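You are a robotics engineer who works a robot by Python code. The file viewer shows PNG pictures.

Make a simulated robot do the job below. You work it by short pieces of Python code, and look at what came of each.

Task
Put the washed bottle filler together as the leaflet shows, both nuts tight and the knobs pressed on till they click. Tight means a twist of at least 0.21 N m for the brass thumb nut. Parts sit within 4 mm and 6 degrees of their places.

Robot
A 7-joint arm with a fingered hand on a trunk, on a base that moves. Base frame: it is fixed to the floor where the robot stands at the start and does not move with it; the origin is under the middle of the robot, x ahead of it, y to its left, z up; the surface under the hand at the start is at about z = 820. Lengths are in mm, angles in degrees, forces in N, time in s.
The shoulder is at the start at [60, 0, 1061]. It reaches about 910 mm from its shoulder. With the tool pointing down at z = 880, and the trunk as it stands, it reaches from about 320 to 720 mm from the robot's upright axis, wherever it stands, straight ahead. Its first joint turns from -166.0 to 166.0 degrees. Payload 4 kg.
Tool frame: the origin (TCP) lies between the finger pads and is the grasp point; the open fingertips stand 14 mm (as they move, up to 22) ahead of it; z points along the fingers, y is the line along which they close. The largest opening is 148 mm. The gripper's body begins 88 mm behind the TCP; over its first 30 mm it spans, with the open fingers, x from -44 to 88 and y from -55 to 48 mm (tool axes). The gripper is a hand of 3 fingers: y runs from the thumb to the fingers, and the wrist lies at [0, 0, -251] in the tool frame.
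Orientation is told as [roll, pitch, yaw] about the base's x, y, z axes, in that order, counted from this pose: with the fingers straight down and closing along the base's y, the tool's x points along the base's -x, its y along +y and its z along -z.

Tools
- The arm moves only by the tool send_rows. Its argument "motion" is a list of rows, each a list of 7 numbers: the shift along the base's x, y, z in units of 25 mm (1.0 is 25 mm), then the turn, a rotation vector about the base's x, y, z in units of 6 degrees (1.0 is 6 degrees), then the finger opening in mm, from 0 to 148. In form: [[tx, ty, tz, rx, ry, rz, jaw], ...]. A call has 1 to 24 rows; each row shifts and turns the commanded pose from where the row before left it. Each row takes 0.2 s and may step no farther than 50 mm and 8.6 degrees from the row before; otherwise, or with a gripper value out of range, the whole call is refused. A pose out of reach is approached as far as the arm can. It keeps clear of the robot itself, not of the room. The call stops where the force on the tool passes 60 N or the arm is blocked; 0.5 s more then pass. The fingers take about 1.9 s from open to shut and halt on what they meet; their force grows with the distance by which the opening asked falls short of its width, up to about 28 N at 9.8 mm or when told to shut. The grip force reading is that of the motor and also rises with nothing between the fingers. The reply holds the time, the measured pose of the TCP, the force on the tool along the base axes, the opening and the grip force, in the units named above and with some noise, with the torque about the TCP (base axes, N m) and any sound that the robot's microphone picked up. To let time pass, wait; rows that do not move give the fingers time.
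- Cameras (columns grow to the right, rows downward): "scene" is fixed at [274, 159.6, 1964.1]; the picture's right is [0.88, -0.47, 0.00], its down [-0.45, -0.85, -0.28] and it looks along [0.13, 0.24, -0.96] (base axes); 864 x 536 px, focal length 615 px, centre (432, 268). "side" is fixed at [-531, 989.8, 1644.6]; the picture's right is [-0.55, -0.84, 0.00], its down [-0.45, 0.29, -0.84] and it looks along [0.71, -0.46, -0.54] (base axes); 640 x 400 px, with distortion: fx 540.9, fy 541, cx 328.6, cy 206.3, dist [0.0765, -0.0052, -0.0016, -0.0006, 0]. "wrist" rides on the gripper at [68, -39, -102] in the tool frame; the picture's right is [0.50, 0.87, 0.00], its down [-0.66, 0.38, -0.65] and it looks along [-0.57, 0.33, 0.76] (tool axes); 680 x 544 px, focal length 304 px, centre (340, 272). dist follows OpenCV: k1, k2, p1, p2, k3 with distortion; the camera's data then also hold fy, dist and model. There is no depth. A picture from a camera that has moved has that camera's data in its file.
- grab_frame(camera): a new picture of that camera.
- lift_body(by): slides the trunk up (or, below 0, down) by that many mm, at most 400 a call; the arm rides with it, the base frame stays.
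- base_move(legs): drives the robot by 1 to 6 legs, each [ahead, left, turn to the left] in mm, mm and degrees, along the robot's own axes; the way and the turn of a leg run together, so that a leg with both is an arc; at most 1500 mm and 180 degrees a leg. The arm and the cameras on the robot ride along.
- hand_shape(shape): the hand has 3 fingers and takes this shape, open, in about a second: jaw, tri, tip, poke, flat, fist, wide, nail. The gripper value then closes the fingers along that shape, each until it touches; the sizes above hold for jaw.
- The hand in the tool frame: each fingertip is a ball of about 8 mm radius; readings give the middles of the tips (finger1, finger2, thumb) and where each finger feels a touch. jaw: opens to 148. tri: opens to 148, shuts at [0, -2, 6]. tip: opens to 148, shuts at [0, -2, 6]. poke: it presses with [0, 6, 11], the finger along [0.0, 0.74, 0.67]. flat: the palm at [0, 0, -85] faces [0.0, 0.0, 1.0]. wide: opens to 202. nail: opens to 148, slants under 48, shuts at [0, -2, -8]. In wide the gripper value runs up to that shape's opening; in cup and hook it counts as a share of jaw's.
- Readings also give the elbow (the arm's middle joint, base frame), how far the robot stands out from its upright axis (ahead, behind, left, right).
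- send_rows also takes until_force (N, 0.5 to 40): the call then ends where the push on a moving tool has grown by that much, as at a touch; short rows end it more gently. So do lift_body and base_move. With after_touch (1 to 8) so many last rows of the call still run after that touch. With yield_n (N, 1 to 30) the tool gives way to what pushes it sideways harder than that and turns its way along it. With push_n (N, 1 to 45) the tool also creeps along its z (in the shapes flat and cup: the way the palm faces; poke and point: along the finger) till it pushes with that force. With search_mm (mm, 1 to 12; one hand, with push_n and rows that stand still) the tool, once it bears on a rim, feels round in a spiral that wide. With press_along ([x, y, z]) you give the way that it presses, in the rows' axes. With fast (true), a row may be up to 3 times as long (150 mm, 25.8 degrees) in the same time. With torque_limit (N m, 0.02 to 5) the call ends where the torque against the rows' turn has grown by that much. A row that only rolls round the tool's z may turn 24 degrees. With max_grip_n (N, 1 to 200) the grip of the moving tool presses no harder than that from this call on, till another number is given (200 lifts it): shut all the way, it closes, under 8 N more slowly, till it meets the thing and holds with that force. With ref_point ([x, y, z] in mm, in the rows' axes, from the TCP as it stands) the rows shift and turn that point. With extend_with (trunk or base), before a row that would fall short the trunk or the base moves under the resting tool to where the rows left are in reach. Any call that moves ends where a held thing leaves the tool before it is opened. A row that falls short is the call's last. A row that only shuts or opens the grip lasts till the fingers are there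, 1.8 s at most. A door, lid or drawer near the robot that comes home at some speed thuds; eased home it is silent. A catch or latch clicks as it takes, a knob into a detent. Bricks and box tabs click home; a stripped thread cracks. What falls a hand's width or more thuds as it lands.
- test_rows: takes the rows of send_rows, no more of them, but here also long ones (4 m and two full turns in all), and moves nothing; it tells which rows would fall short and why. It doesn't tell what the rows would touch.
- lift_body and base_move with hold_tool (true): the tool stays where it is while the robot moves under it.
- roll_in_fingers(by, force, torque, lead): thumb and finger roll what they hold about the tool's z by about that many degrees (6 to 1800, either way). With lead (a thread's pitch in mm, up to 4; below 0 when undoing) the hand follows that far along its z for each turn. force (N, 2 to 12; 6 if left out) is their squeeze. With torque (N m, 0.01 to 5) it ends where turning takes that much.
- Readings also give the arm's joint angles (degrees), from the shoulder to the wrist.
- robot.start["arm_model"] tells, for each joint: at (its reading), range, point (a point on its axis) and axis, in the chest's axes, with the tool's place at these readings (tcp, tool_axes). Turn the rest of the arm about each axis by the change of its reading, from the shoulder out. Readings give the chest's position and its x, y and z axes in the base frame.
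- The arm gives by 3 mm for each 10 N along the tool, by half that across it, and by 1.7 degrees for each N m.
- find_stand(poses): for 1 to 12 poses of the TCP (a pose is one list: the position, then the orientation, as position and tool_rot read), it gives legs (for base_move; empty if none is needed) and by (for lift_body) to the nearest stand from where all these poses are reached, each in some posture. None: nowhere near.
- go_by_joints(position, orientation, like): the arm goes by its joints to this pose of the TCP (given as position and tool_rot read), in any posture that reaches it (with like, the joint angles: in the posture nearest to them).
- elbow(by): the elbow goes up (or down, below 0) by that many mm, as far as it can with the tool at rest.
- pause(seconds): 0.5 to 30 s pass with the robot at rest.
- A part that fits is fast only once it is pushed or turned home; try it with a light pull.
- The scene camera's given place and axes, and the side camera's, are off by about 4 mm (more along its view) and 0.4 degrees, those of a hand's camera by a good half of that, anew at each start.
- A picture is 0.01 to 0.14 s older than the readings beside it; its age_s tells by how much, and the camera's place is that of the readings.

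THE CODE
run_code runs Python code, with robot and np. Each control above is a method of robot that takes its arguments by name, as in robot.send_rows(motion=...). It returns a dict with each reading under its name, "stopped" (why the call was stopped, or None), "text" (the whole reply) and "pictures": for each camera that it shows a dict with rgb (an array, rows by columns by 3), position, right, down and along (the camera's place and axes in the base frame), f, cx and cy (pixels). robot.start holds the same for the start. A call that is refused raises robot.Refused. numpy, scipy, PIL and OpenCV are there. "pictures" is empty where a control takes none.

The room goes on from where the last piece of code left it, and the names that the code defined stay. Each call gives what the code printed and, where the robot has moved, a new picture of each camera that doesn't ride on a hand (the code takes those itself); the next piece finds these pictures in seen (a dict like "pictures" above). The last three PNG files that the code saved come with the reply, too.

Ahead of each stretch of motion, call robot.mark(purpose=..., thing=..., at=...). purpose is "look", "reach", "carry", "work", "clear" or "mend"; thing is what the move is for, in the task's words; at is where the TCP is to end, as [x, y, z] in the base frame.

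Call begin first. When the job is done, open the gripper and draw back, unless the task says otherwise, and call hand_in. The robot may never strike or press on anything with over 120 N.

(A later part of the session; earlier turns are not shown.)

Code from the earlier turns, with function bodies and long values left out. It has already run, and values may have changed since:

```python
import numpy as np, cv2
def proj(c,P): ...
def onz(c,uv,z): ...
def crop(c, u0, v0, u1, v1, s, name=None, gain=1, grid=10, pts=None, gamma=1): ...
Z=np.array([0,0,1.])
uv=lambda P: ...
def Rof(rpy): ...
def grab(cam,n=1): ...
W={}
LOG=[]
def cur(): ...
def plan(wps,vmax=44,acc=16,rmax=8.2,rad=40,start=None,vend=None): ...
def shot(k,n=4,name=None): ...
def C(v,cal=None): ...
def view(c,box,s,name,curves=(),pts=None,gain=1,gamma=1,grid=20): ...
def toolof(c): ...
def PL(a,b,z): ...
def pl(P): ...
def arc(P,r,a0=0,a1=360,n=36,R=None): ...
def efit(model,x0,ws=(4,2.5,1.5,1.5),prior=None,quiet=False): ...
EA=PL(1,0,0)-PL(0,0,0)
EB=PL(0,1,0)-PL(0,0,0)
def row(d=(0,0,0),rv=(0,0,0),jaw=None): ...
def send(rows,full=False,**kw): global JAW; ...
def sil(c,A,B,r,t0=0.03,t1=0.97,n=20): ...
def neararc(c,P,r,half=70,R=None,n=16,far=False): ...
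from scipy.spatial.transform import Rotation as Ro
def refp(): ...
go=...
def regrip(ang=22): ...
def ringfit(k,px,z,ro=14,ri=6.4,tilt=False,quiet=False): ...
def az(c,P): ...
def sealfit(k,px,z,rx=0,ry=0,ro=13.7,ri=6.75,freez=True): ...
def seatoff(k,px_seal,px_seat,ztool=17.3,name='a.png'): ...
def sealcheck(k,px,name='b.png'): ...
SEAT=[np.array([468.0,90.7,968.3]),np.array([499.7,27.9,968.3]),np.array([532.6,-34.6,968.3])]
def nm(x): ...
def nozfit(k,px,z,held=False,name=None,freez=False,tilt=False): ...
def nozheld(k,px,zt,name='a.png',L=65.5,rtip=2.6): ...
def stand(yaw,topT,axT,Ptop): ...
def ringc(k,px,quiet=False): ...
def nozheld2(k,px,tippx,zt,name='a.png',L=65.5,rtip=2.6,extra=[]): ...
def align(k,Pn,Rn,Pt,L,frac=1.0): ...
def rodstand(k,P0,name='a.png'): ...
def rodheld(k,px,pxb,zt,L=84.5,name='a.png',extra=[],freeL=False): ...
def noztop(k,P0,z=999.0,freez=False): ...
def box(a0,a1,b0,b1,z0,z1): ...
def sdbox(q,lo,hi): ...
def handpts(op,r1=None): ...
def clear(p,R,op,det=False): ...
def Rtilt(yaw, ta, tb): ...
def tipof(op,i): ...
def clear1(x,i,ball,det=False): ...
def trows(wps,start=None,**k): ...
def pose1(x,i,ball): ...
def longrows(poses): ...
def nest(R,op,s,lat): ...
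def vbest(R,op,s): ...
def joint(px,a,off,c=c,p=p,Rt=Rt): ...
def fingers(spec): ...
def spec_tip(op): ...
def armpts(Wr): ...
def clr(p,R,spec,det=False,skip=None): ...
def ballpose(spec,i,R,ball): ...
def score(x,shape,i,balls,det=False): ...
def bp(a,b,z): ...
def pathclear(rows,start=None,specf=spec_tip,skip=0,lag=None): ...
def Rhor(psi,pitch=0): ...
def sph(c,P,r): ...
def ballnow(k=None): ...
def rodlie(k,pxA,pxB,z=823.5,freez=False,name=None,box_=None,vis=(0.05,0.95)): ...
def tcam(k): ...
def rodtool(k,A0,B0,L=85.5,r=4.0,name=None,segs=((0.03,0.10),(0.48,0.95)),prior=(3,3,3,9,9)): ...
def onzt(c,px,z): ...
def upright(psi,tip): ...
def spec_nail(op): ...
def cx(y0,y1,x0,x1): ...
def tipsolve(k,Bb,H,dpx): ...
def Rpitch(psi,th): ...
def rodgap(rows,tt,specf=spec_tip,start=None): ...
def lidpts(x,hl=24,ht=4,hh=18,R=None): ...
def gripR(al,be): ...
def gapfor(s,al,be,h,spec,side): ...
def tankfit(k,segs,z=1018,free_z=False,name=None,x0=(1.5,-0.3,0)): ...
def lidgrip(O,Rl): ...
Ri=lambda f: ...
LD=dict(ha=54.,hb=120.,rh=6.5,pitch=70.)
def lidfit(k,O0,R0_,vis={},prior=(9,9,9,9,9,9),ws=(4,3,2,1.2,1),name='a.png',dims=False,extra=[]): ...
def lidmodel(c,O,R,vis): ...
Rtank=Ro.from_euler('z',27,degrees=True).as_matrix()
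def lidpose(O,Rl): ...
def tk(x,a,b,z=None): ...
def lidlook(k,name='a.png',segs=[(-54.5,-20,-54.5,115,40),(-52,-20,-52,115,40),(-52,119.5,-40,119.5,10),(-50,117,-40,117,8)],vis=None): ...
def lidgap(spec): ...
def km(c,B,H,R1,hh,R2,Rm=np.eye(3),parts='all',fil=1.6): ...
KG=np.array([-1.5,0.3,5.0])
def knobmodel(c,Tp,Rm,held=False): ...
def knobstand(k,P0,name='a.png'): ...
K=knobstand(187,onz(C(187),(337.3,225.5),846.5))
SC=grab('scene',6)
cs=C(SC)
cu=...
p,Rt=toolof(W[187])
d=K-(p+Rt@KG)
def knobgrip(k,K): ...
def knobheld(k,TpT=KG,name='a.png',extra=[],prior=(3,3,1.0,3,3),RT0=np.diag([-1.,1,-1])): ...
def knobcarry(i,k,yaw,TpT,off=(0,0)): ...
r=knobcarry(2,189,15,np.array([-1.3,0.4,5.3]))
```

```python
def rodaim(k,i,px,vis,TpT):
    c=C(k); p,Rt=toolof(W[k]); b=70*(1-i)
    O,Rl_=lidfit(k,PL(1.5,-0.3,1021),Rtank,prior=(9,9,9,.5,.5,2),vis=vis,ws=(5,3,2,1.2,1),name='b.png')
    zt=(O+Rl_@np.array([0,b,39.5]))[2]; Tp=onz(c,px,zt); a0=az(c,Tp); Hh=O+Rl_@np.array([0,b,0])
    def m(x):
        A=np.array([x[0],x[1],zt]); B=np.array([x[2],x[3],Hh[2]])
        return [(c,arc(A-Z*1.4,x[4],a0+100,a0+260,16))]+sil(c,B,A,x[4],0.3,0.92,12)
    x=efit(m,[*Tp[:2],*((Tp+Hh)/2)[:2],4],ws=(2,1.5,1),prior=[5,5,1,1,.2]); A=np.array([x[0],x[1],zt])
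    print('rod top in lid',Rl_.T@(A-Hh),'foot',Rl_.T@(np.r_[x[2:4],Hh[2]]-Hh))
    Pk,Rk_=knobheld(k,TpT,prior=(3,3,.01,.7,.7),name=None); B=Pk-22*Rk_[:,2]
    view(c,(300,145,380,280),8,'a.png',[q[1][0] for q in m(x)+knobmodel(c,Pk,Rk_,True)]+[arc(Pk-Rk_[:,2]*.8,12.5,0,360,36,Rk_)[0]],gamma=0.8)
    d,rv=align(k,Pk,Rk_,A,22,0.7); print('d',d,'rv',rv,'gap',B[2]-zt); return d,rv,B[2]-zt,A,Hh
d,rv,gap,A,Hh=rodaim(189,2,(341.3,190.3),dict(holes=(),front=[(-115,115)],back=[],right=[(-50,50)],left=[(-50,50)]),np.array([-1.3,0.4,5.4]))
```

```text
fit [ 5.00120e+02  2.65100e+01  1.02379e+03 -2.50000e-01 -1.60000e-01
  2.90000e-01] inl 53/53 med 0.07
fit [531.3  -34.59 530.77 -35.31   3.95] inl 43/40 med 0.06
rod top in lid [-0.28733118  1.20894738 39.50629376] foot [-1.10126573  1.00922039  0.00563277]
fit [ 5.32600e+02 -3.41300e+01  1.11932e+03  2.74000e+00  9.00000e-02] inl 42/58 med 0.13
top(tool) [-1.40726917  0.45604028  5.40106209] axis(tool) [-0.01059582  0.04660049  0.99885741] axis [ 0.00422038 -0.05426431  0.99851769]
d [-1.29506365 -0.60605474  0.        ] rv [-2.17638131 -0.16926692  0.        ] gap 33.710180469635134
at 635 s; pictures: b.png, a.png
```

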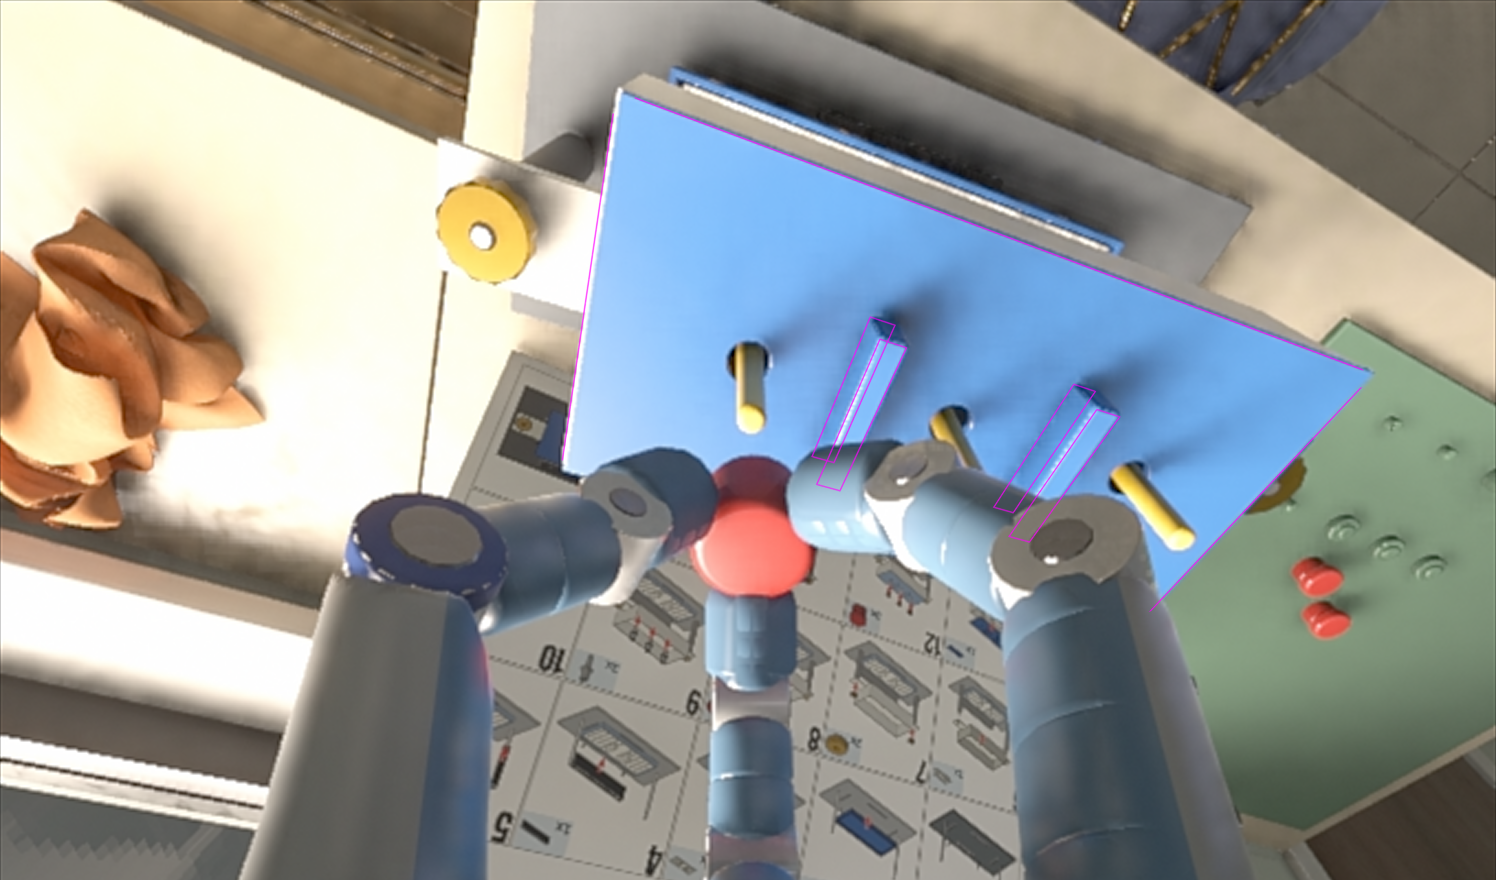

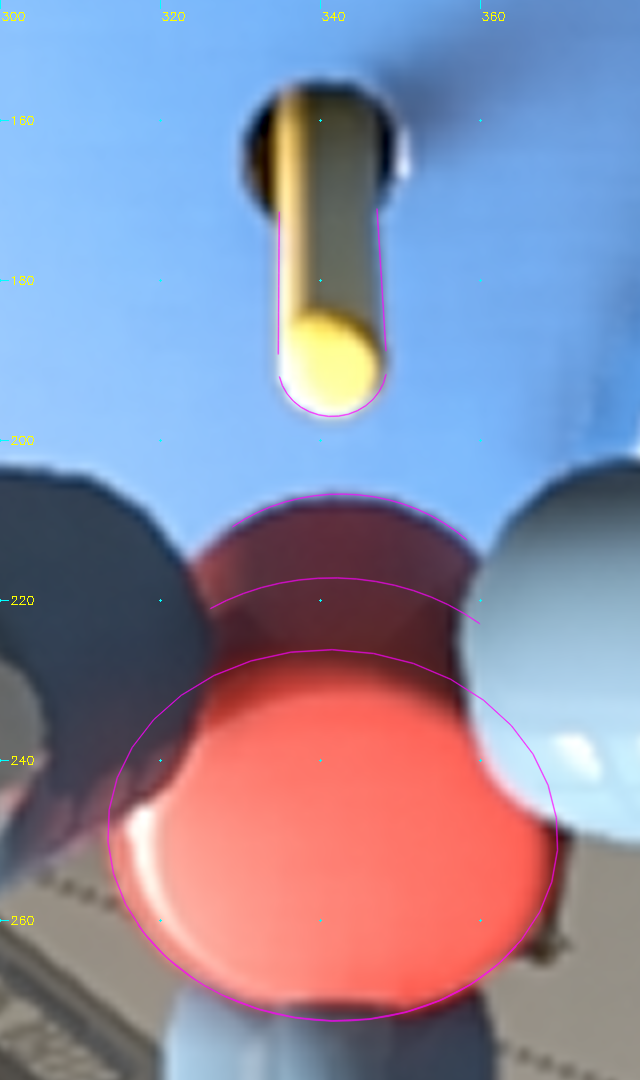

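```python
p,Rt=toolof(W[189]); B=p+Rt@np.array([-1.5,1.2,27.4]); d=A-B; print(d)
z0=cur()[0][2]+d[2]; print('contact expected at TCP z',z0)
rows=[row((d[0]*.4,d[1]*.4,-5)),row((d[0]*.4,d[1]*.4,-10)),row((d[0]*.2,d[1]*.2,-10)),row((0,0,d[2]+25+3.5))]
r=send(rows)
r=send([row((0,0,-2))]*3+[row((0,0,-3))]*3+[row((0,0,-2))]*3,until_force=5,full=True)
shot(190); Pk2,_=knobheld(190,np.array([-1.3,0.4,5.4])); print('depth',z0-cur()[0][2])
```

```text
[ -1.15017186  -1.33909988 -33.68426601]
contact expected at TCP z 1089.0157339923528
t 635.9 stop None pos [530.6, -35.6, 1093.4] uv [ 478.6 -231.8 1093.4] rot [0.4, 0.0, 14.8] F [0.0, 0.2, 1.3] M [0.02, 0.0, -0.03] w 23.5 g 17.3
    {'touch': [[9.6, 6.5, 5.6], [-12.8, 7.0, 4.7], [-0.2, -11.2, 6.3]], "joints allow a turn about the tool's z of": [340.0, -40.0]}
t: 637.4
position: [528.7, -36.3, 1088.4]
tool_rot: [0.4, 0.0, 14.8]
ft_force: [-0.2, 0.1, 2.2]
torque: [0.03, -0.05, -0.01]
grip_width: 23.4
grasp_force: 23.3
shape: tip
fingertips: [[15.7, 8.5, 3.6], [-14.7, 8.4, 4.3], [-0.5, -16.3, 5.2]]
touch: [[10.3, 6.7, 5.2], [-11.1, 6.8, 5.3], [-1.3, -11.9, 4.4]]
joint angles: [35.9, 32.4, -17.3, 78.0, 10.0, 71.3, -136.9]
elbow: [255.8, 125.0, 1410.7]
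joints allow a turn about the tool's z of: [340.0, -40.0]
trunk travel left (down, up): [-580.0, 10.0]
robot x, y, heading: [1.7, 164.7, 21.7]
stands out: [476.0, 334.0, 341.0, 446.0]
chest position: [1.2, 164.1, 1144.2]
chest axes: [[0.9281, 0.3723, 0.0], [-0.3723, 0.9281, 0.0], [0.0, 0.0, 1.0]]
stopped in row 5: the force on the tool changed by as much as was asked; the commanded pose now lies on the row's line, as far along as the tool got
fit [ 5.30510e+02 -3.55200e+01  1.08313e+03  1.63000e+00  8.00000e-02] inl 41/58 med 0.12
top(tool) [-2.18199338  1.04780269  6.58207803] axis(tool) [-0.00589297  0.02792012  0.99959279] axis [ 0.00242984 -0.03490545  0.99938767]
depth 0.6157339923527161
at 637 s; pictures: scene, side, a.png
```

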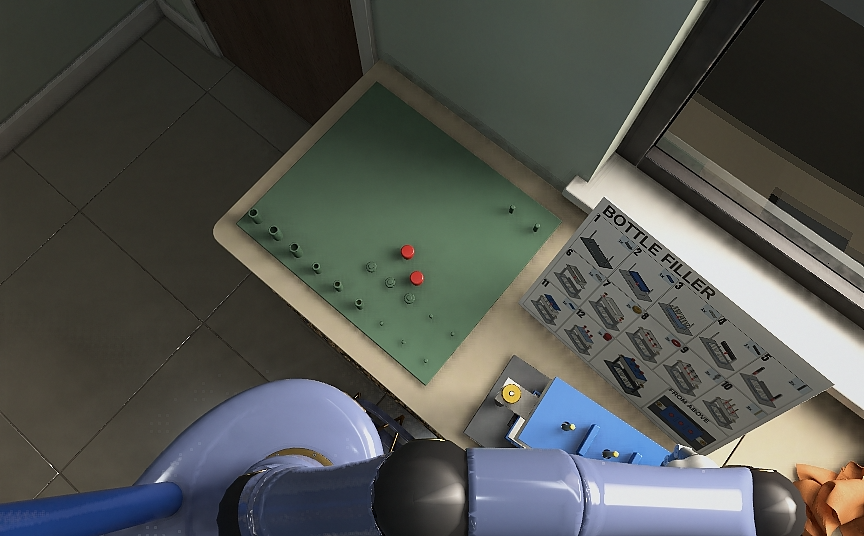

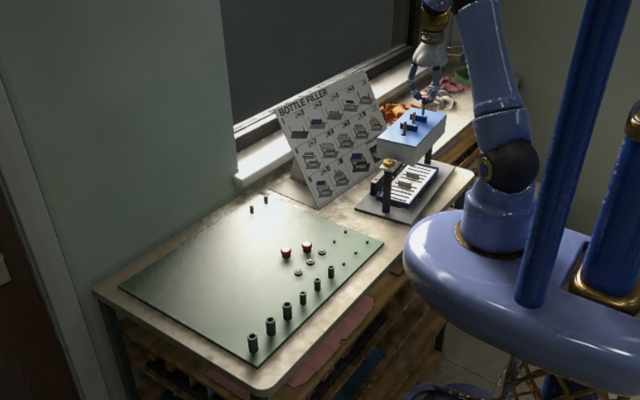

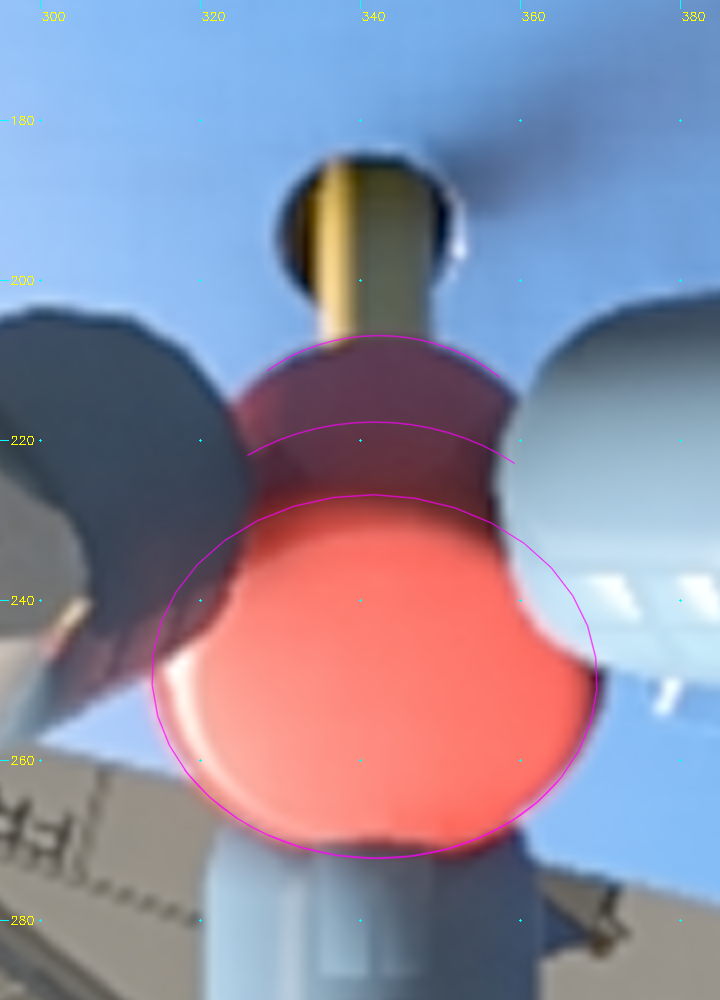

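```python
def knobstate(k,i,vis,BT=np.array([-1.5,1.2,27.4])):
    c=C(k); p,Rt=toolof(W[k]); b=70*(1-i)
    O,Rl_=lidfit(k,PL(1.5,-0.3,1021.5),Rtank,prior=(9,9,9,.5,.5,2),vis=vis,ws=(6,4,3,2,1.2,1),name='b.png')
    Hh=O+Rl_@np.array([0,b,0]); B=p+Rt@BT
    print('knob bottom rel. hole (lid axes)',Rl_.T@(B-Hh),'TCP',p); return O,Rl_
VK=dict(holes=(),front=[(-115,100)],back=[],right=[(-50,25)],left=[(-50,0)])
knobstate(190,2,VK);
c=C(190); crop(c,315,175,365,220,18,'a.png',gamma=0.6,grid=10);
```

```text
fit [ 5.00290e+02  2.76100e+01  1.02417e+03 -1.70000e-01 -2.10000e-01
  2.50000e-01] inl 54/53 med 0.04
knob bottom rel. hole (lid axes) [-2.55109733  0.29940983 37.84370731] TCP [ 528.67752439  -37.12911227 1089.69898141]
at 637 s; pictures: b.png, a.png
```

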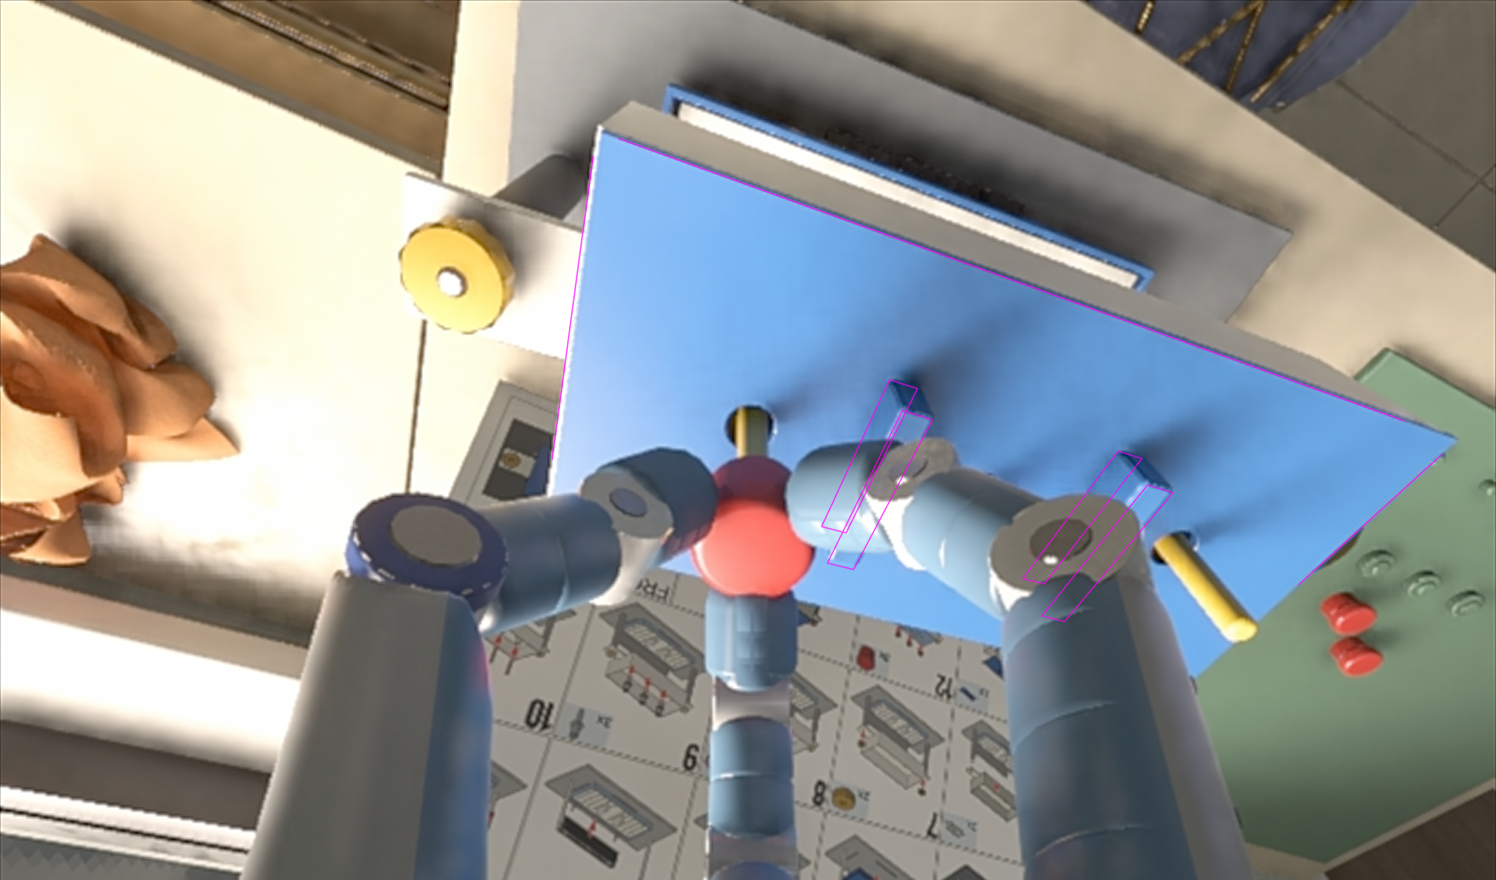

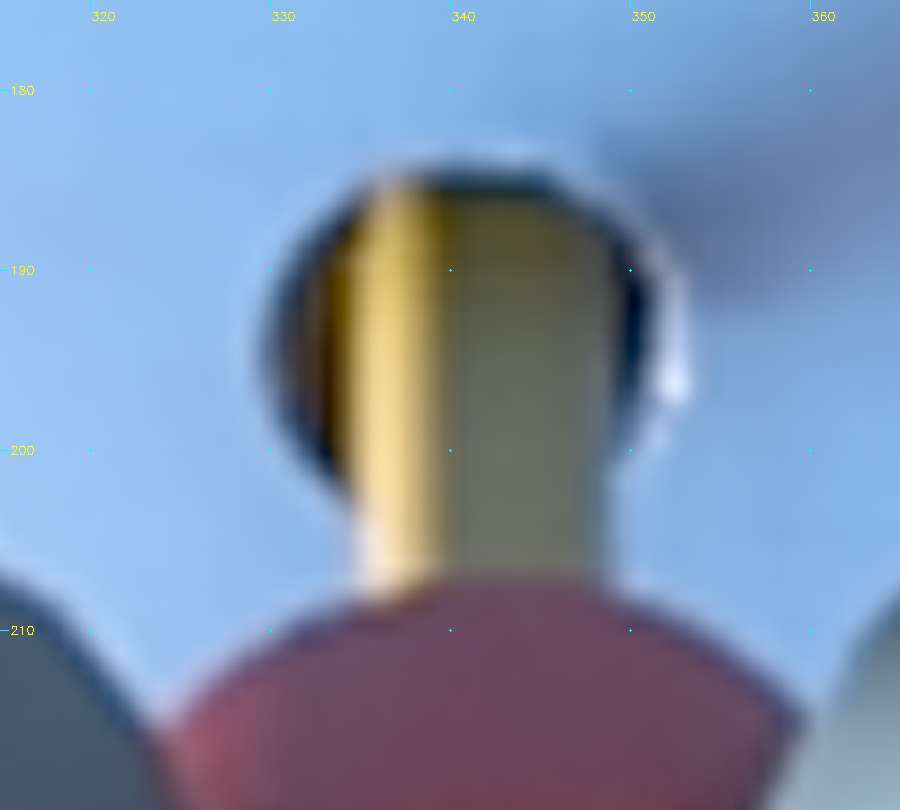

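```python
def lidfit2(k,vis,holes,name=None,z0=1022):
    c=C(k)
    def pose(x): return np.array(x[:3]),Ro.from_rotvec(np.radians(x[3:6])).as_matrix()@Rtank
    def m(x):
        O,R=pose(x); LD.update(ha=54.5+x[6],hb=119.5+x[6]); out=lidmodel(c,O,R,dict(vis,holes=()))
        for b in holes:
            Hh=O+R@np.array([0,70*b,0]); a0=az(c,Hh)-27
            out+=[(c,arc(Hh,x[7],a0+35,a0+125,10,R)),(c,arc(Hh,x[7],a0-125,a0-35,10,R)),(c,arc(Hh,x[7],a0-25,a0+25,5,R))]
        return out
    x=efit(m,[*PL(1.5,-0.3,z0),0,0,0,0,6.8],ws=(5,3,2,1.2,1),prior=[9,9,9,.4,.4,2,1,.3]); mm=m(x); LD.update(ha=54.5,hb=119.5)
    if name: view(c,(240,20,680,330),3.2,name,[q[1][0] for q in mm],grid=0,gamma=0.8)
    return pose(x)
Oa,Ra_=lidfit2(189,dict(front=[(-115,115)],back=[],right=[(-50,50)],left=[(-50,50)]),(-1,0,1),name='a.png')
Ob,Rb_=lidfit2(190,dict(VK,back=[(-20,-5),(10,50)]),(-1,1),name='b.png')
for h in (38.5,39.5,40.5):
    Ha=Oa+Ra_@np.array([0,-70,0]); At=onz(C(189),proj(C(189),[A])[0],Ha[2]+h); print(h,'rod top',Ra_.T@(At-Ha))
for k,O_,R_ in ((189,Oa,Ra_),(190,Ob,Rb_)):
    p,Rt=toolof(W[k]); print(k,p,'knob bottom',R_.T@(p+Rt@np.array([-1.5,1.2,27.4])-O_-R_@np.array([0,-70,0])))
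```

```text
fit [4.99900e+02 2.75700e+01 1.02164e+03 1.20000e-01 1.30000e-01 3.50000e-01
 2.00000e-01 6.60000e+00] inl 122/128 med 0.08
fit [ 5.00210e+02  2.84700e+01  1.02254e+03  2.80000e-01 -1.50000e-01
  3.30000e-01  2.00000e-01  6.68000e+00] inl 127/131 med 0.10
38.5 rod top [ 1.00685235  1.05316303 38.49810891]
39.5 rod top [ 0.5410636   0.89989789 39.49810462]
40.5 rod top [ 0.07527485  0.74663275 40.49810033]
189 [ 531.37179071  -34.96953714 1124.71933504] knob bottom [ 0.8851421   1.24369997 75.8870628 ]
190 [ 528.67752439  -37.12911227 1089.69898141] knob bottom [-2.87523406 -0.20590673 40.00393719]
at 637 s; pictures: a.png, b.png
```

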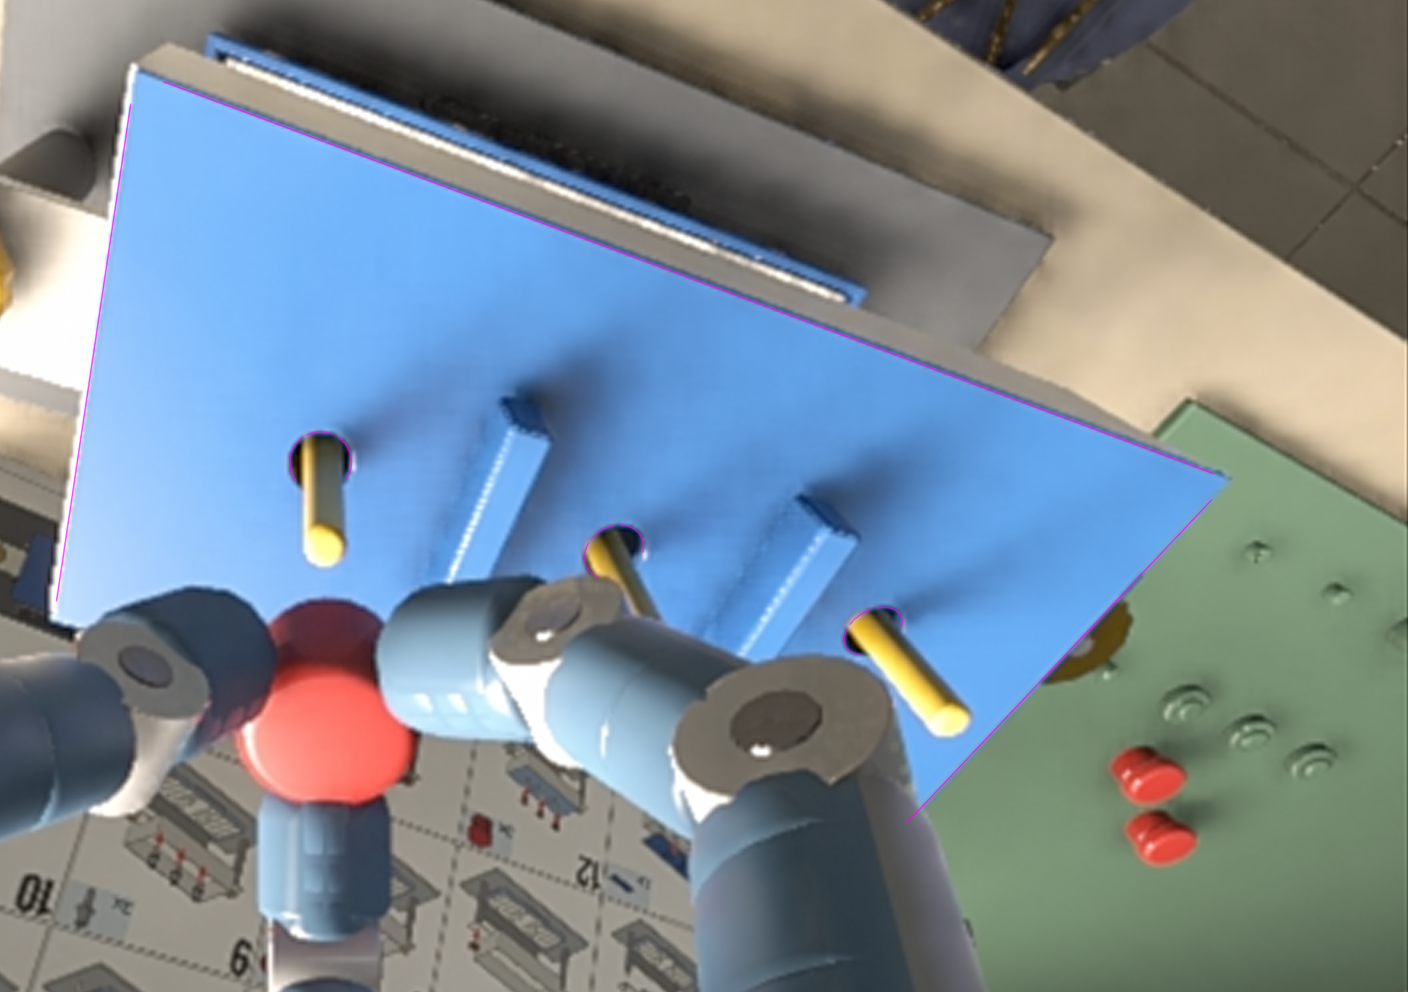

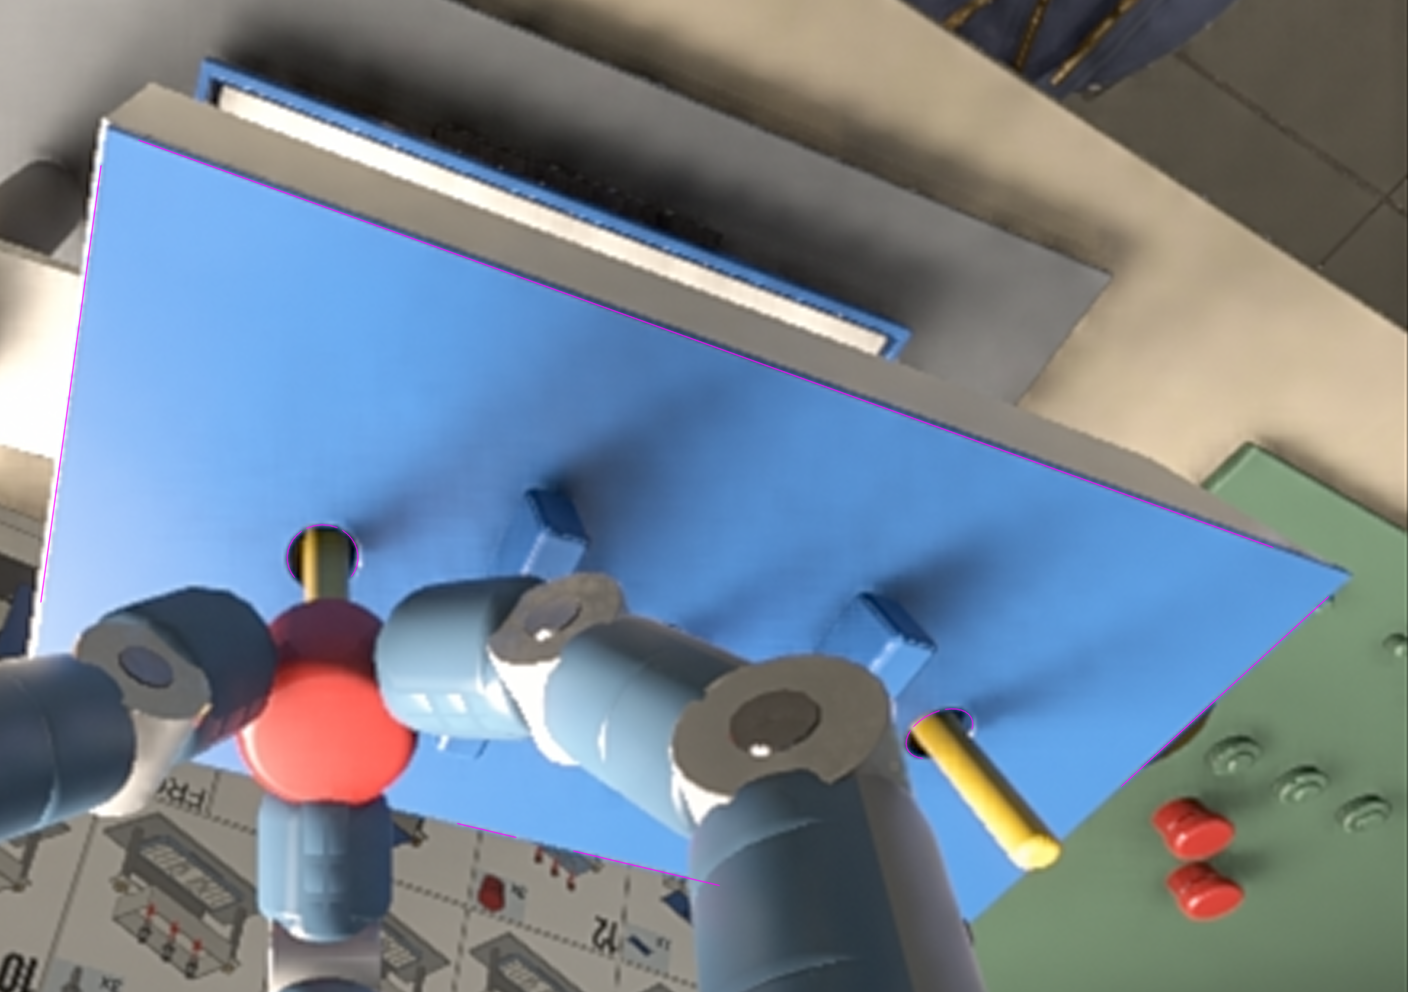

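```python
RTOP=np.array([0.3,0.8,40.0])
r=send([row((0,0,2.2)),row(EA*1.8+EB*0.6),row(EA*1.4+EB*0.4-Z*0.6)])
def kstate(k,i,vis,holes,BT=np.array([-1.5,1.2,27.4]),name='b.png'):
    shot(k); O_,R_=lidfit2(k,vis,holes,name=name); p,Rt=toolof(W[k]); q=R_.T@(p+Rt@BT-O_-R_@np.array([0,70*(1-i),0])); print('knob bottom rel. hole',q); return q
VK2=dict(VK,back=[(-20,-5),(10,50)])
q=kstate(191,2,VK2,(-1,1))
```

```text
t 638.3 stop None pos [530.8, -33.3, 1090.3] uv [ 479.7 -229.7 1090.3] rot [0.4, 0.0, 14.8] F [0.1, 0.4, 0.1] M [0.01, 0.04, 0.04] w 24.0 g 18.3
    {'touch': [[9.8, 6.1, 4.6], [-11.4, 6.9, 5.0], [-0.7, -12.6, 5.7]], "joints allow a turn about the tool's z of": [340.0, -40.0]}
fit [ 5.00080e+02  2.91600e+01  1.02076e+03  2.10000e-01 -1.00000e-01
  4.10000e-01  2.80000e-01  6.71000e+00] inl 129/131 med 0.12
knob bottom rel. hole [ 0.20801915  0.40452479 41.72328564]
at 638 s; pictures: scene, side, b.png
```

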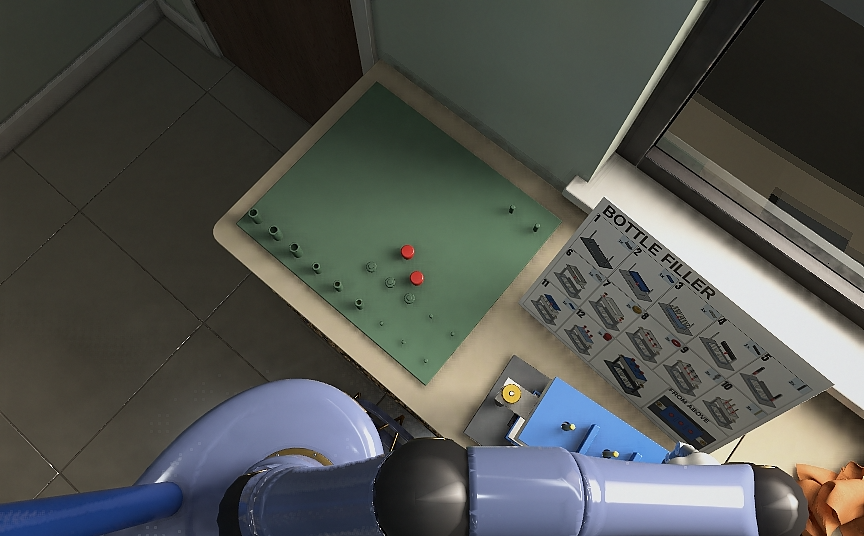

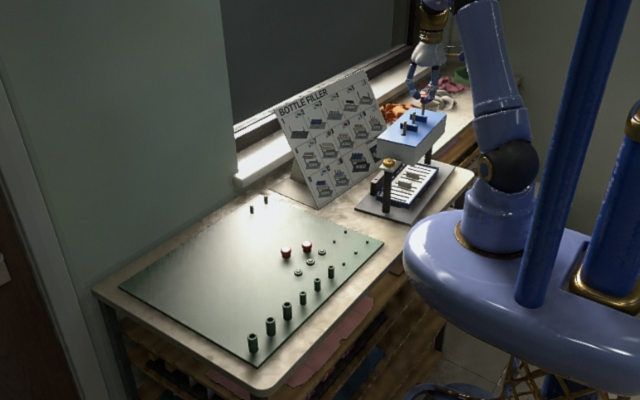

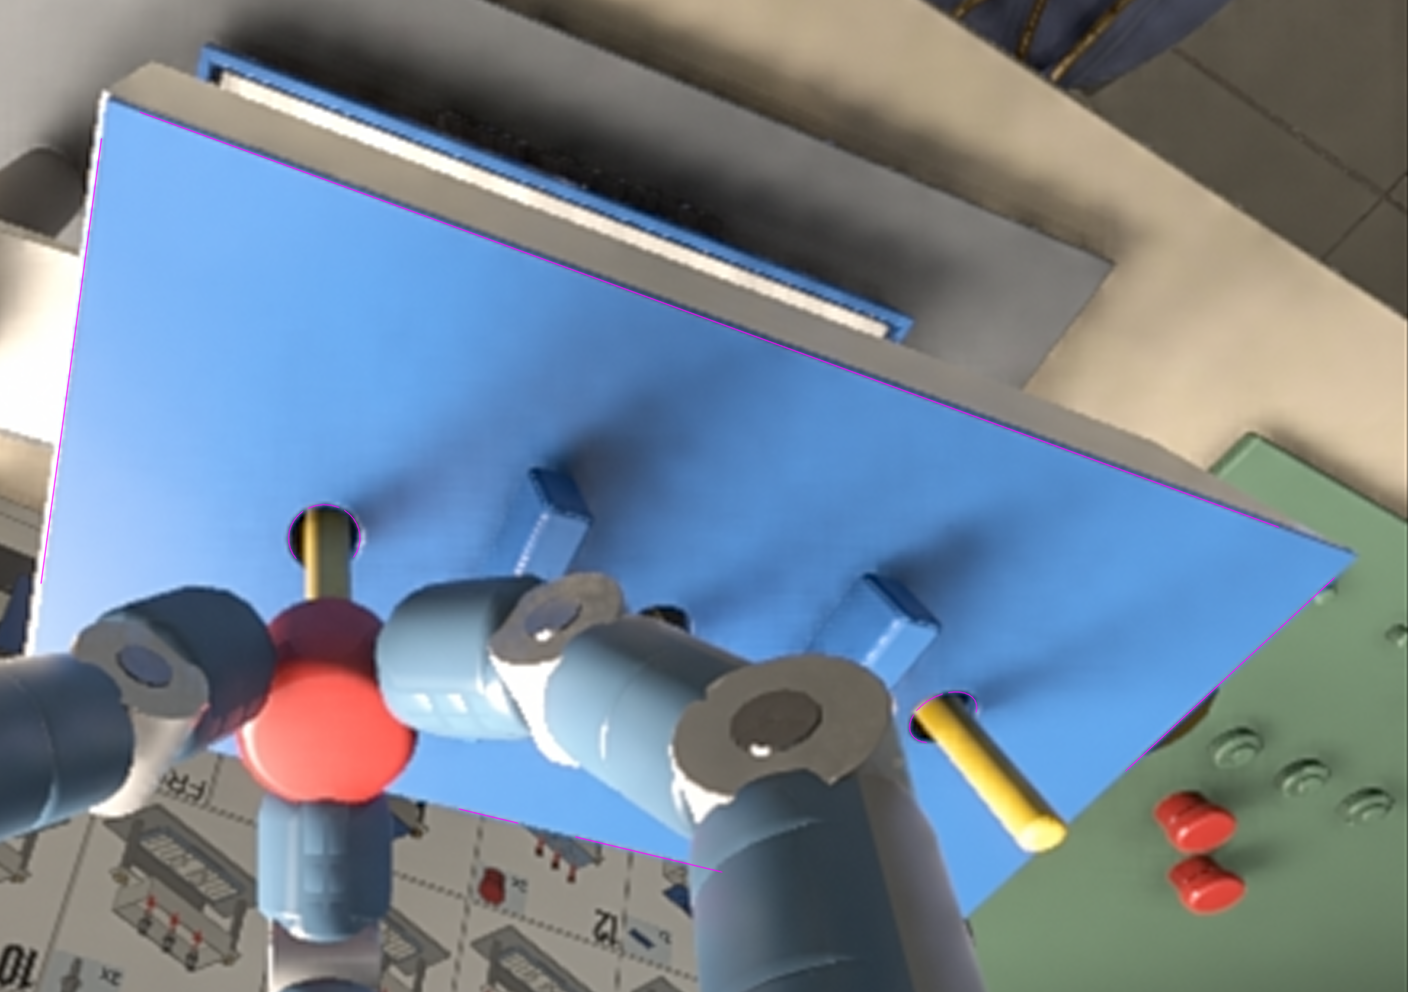

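```python
d=(RTOP-q); dd=EA*(d[0]+0.2)+EB*d[1]
r=send([row(dd+[0,0,-1.5])]+[row((0,0,-2))]*2+[row((0,0,-3))]*3+[row((0,0,-2))]*3,until_force=5,full=True)
q=kstate(192,2,dict(VK,back=[(-20,-5),(10,50)],right=[(-50,15)],left=[(-50,-15)]),(1,)); crop(C(192),295,165,385,290,7,'a.png',gamma=0.7);
```

```text
t: 640.5
position: [531.5, -33.0, 1075.6]
tool_rot: [0.4, 0.0, 14.8]
ft_force: [-1.2, -0.2, 2.0]
torque: [0.03, 0.04, -0.01]
grip_width: 24.1
grasp_force: 25.9
shape: tip
fingertips: [[13.8, 7.7, 4.2], [-14.7, 8.4, 4.3], [0.3, -15.4, 4.4]]
touch: [[9.9, 6.5, 4.6], [-11.1, 6.6, 5.0], [-0.3, -11.4, 5.0]]
joint angles: [35.8, 33.3, -16.9, 78.8, 10.1, 69.7, -136.5]
elbow: [260.4, 125.0, 1406.2]
joints allow a turn about the tool's z of: [340.0, -40.0]
trunk travel left (down, up): [-580.0, 10.0]
robot x, y, heading: [1.7, 164.7, 21.7]
stands out: [479.0, 334.0, 341.0, 445.0]
chest position: [1.1, 164.1, 1144.2]
chest axes: [[0.9281, 0.3723, 0.0001], [-0.3723, 0.9281, 0.0], [-0.0001, 0.0, 1.0]]
heard: snap
stopped in row 8: the force on the tool changed by as much as was asked; the commanded pose now lies on the row's line, as far along as the tool got
fit [ 4.98220e+02  2.78500e+01  1.02311e+03 -1.00000e-01  9.00000e-02
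  3.20000e-01 -3.00000e-02  6.76000e+00] inl 101/106 med 0.09
knob bottom rel. hole [ 1.13905271  1.30645883 26.78928593]
at 640 s; pictures: scene, side, b.png, a.png
```

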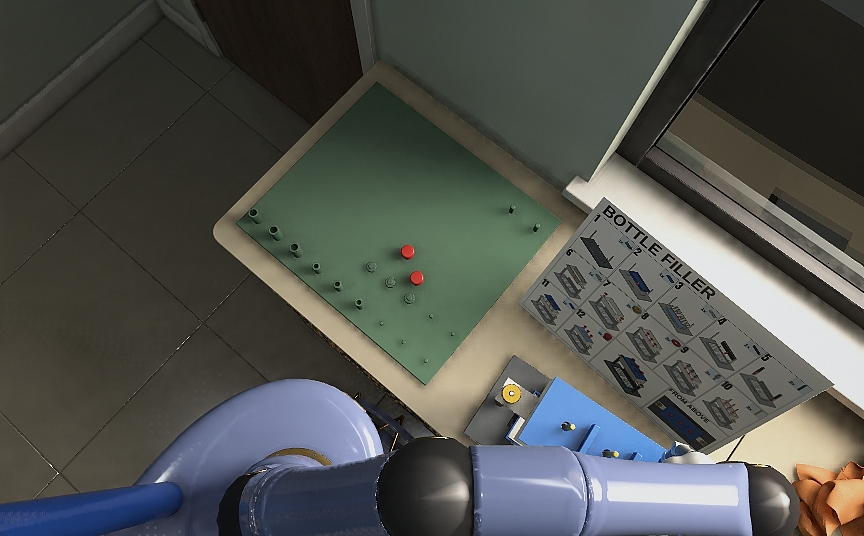

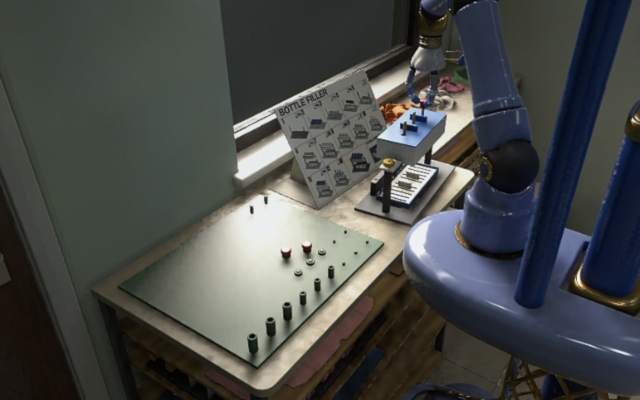

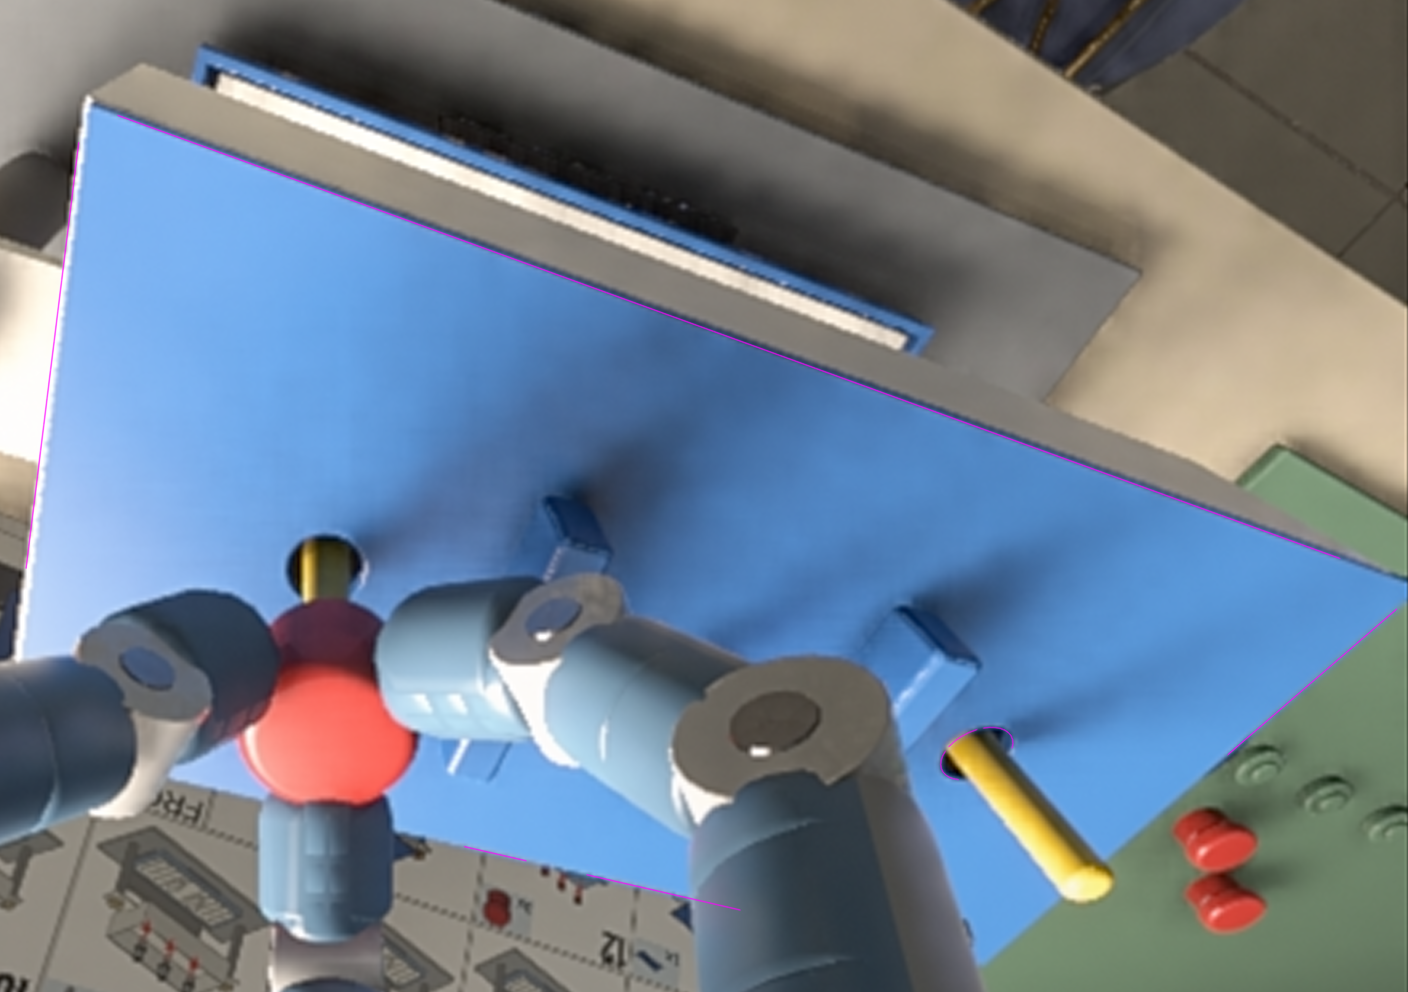

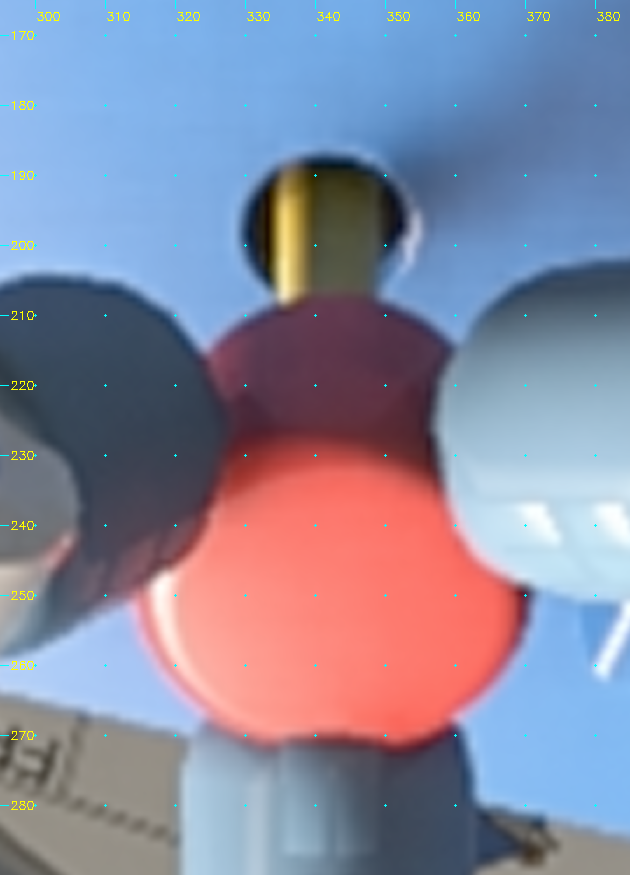

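```python
import re
for i,t in enumerate(LOG):
    m_=re.search(r'heard: (.*)',t)
    if m_: print(i,t.split('\n')[0],m_.group(1))
robot.mark(purpose='work',thing='knob',at=[float(x) for x in cur()[0]])
r=send([row((0,0,-1.5))]*4,until_force=10); print(r.get('heard'),r['fingertips'])
q=kstate(193,2,dict(VK,back=[(-20,-5),(10,50)],right=[(-50,15)],left=[(-50,-15)]),(1,),name=None); crop(C(193),295,165,385,290,7,'a.png',gamma=0.7);
```

```text
256 t: 640.5 snap
t 642.1 stop stopped in row 4: the force on the tool changed by as much as was asked; the commanded pose now lies on the row's line, as far along as the tool got pos [531.2, -32.5, 1075.4] uv [ 480.3 -229.1 1075.4] rot [0.3, 0.0, 14.8] F [0.0, -0.3, 3.4] M [-0.05, 0.03, -0.01] w 24.0 g 25.2
    {'touch': [[10.0, 6.6, 4.9], [-11.4, 6.9, 4.0], [-1.2, -11.6, 5.1]], "joints allow a turn about the tool's z of": [340.0, -40.0], 'stopped in row 4': "the force on the tool changed by as much as was asked; the commanded pose now lies on the row's line, as far along as the tool got"}
None [[15.3, 8.2, 3.9], [-14.7, 8.4, 4.3], [0.3, -15.4, 4.4]]
fit [ 4.99850e+02  2.79900e+01  1.02196e+03 -7.00000e-02 -1.00000e-02
  3.60000e-01  2.00000e-02  6.71000e+00] inl 103/106 med 0.06
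knob bottom rel. hole [ 1.06413957  1.83551141 26.96218426]
at 642 s; pictures: scene, side, a.png
```

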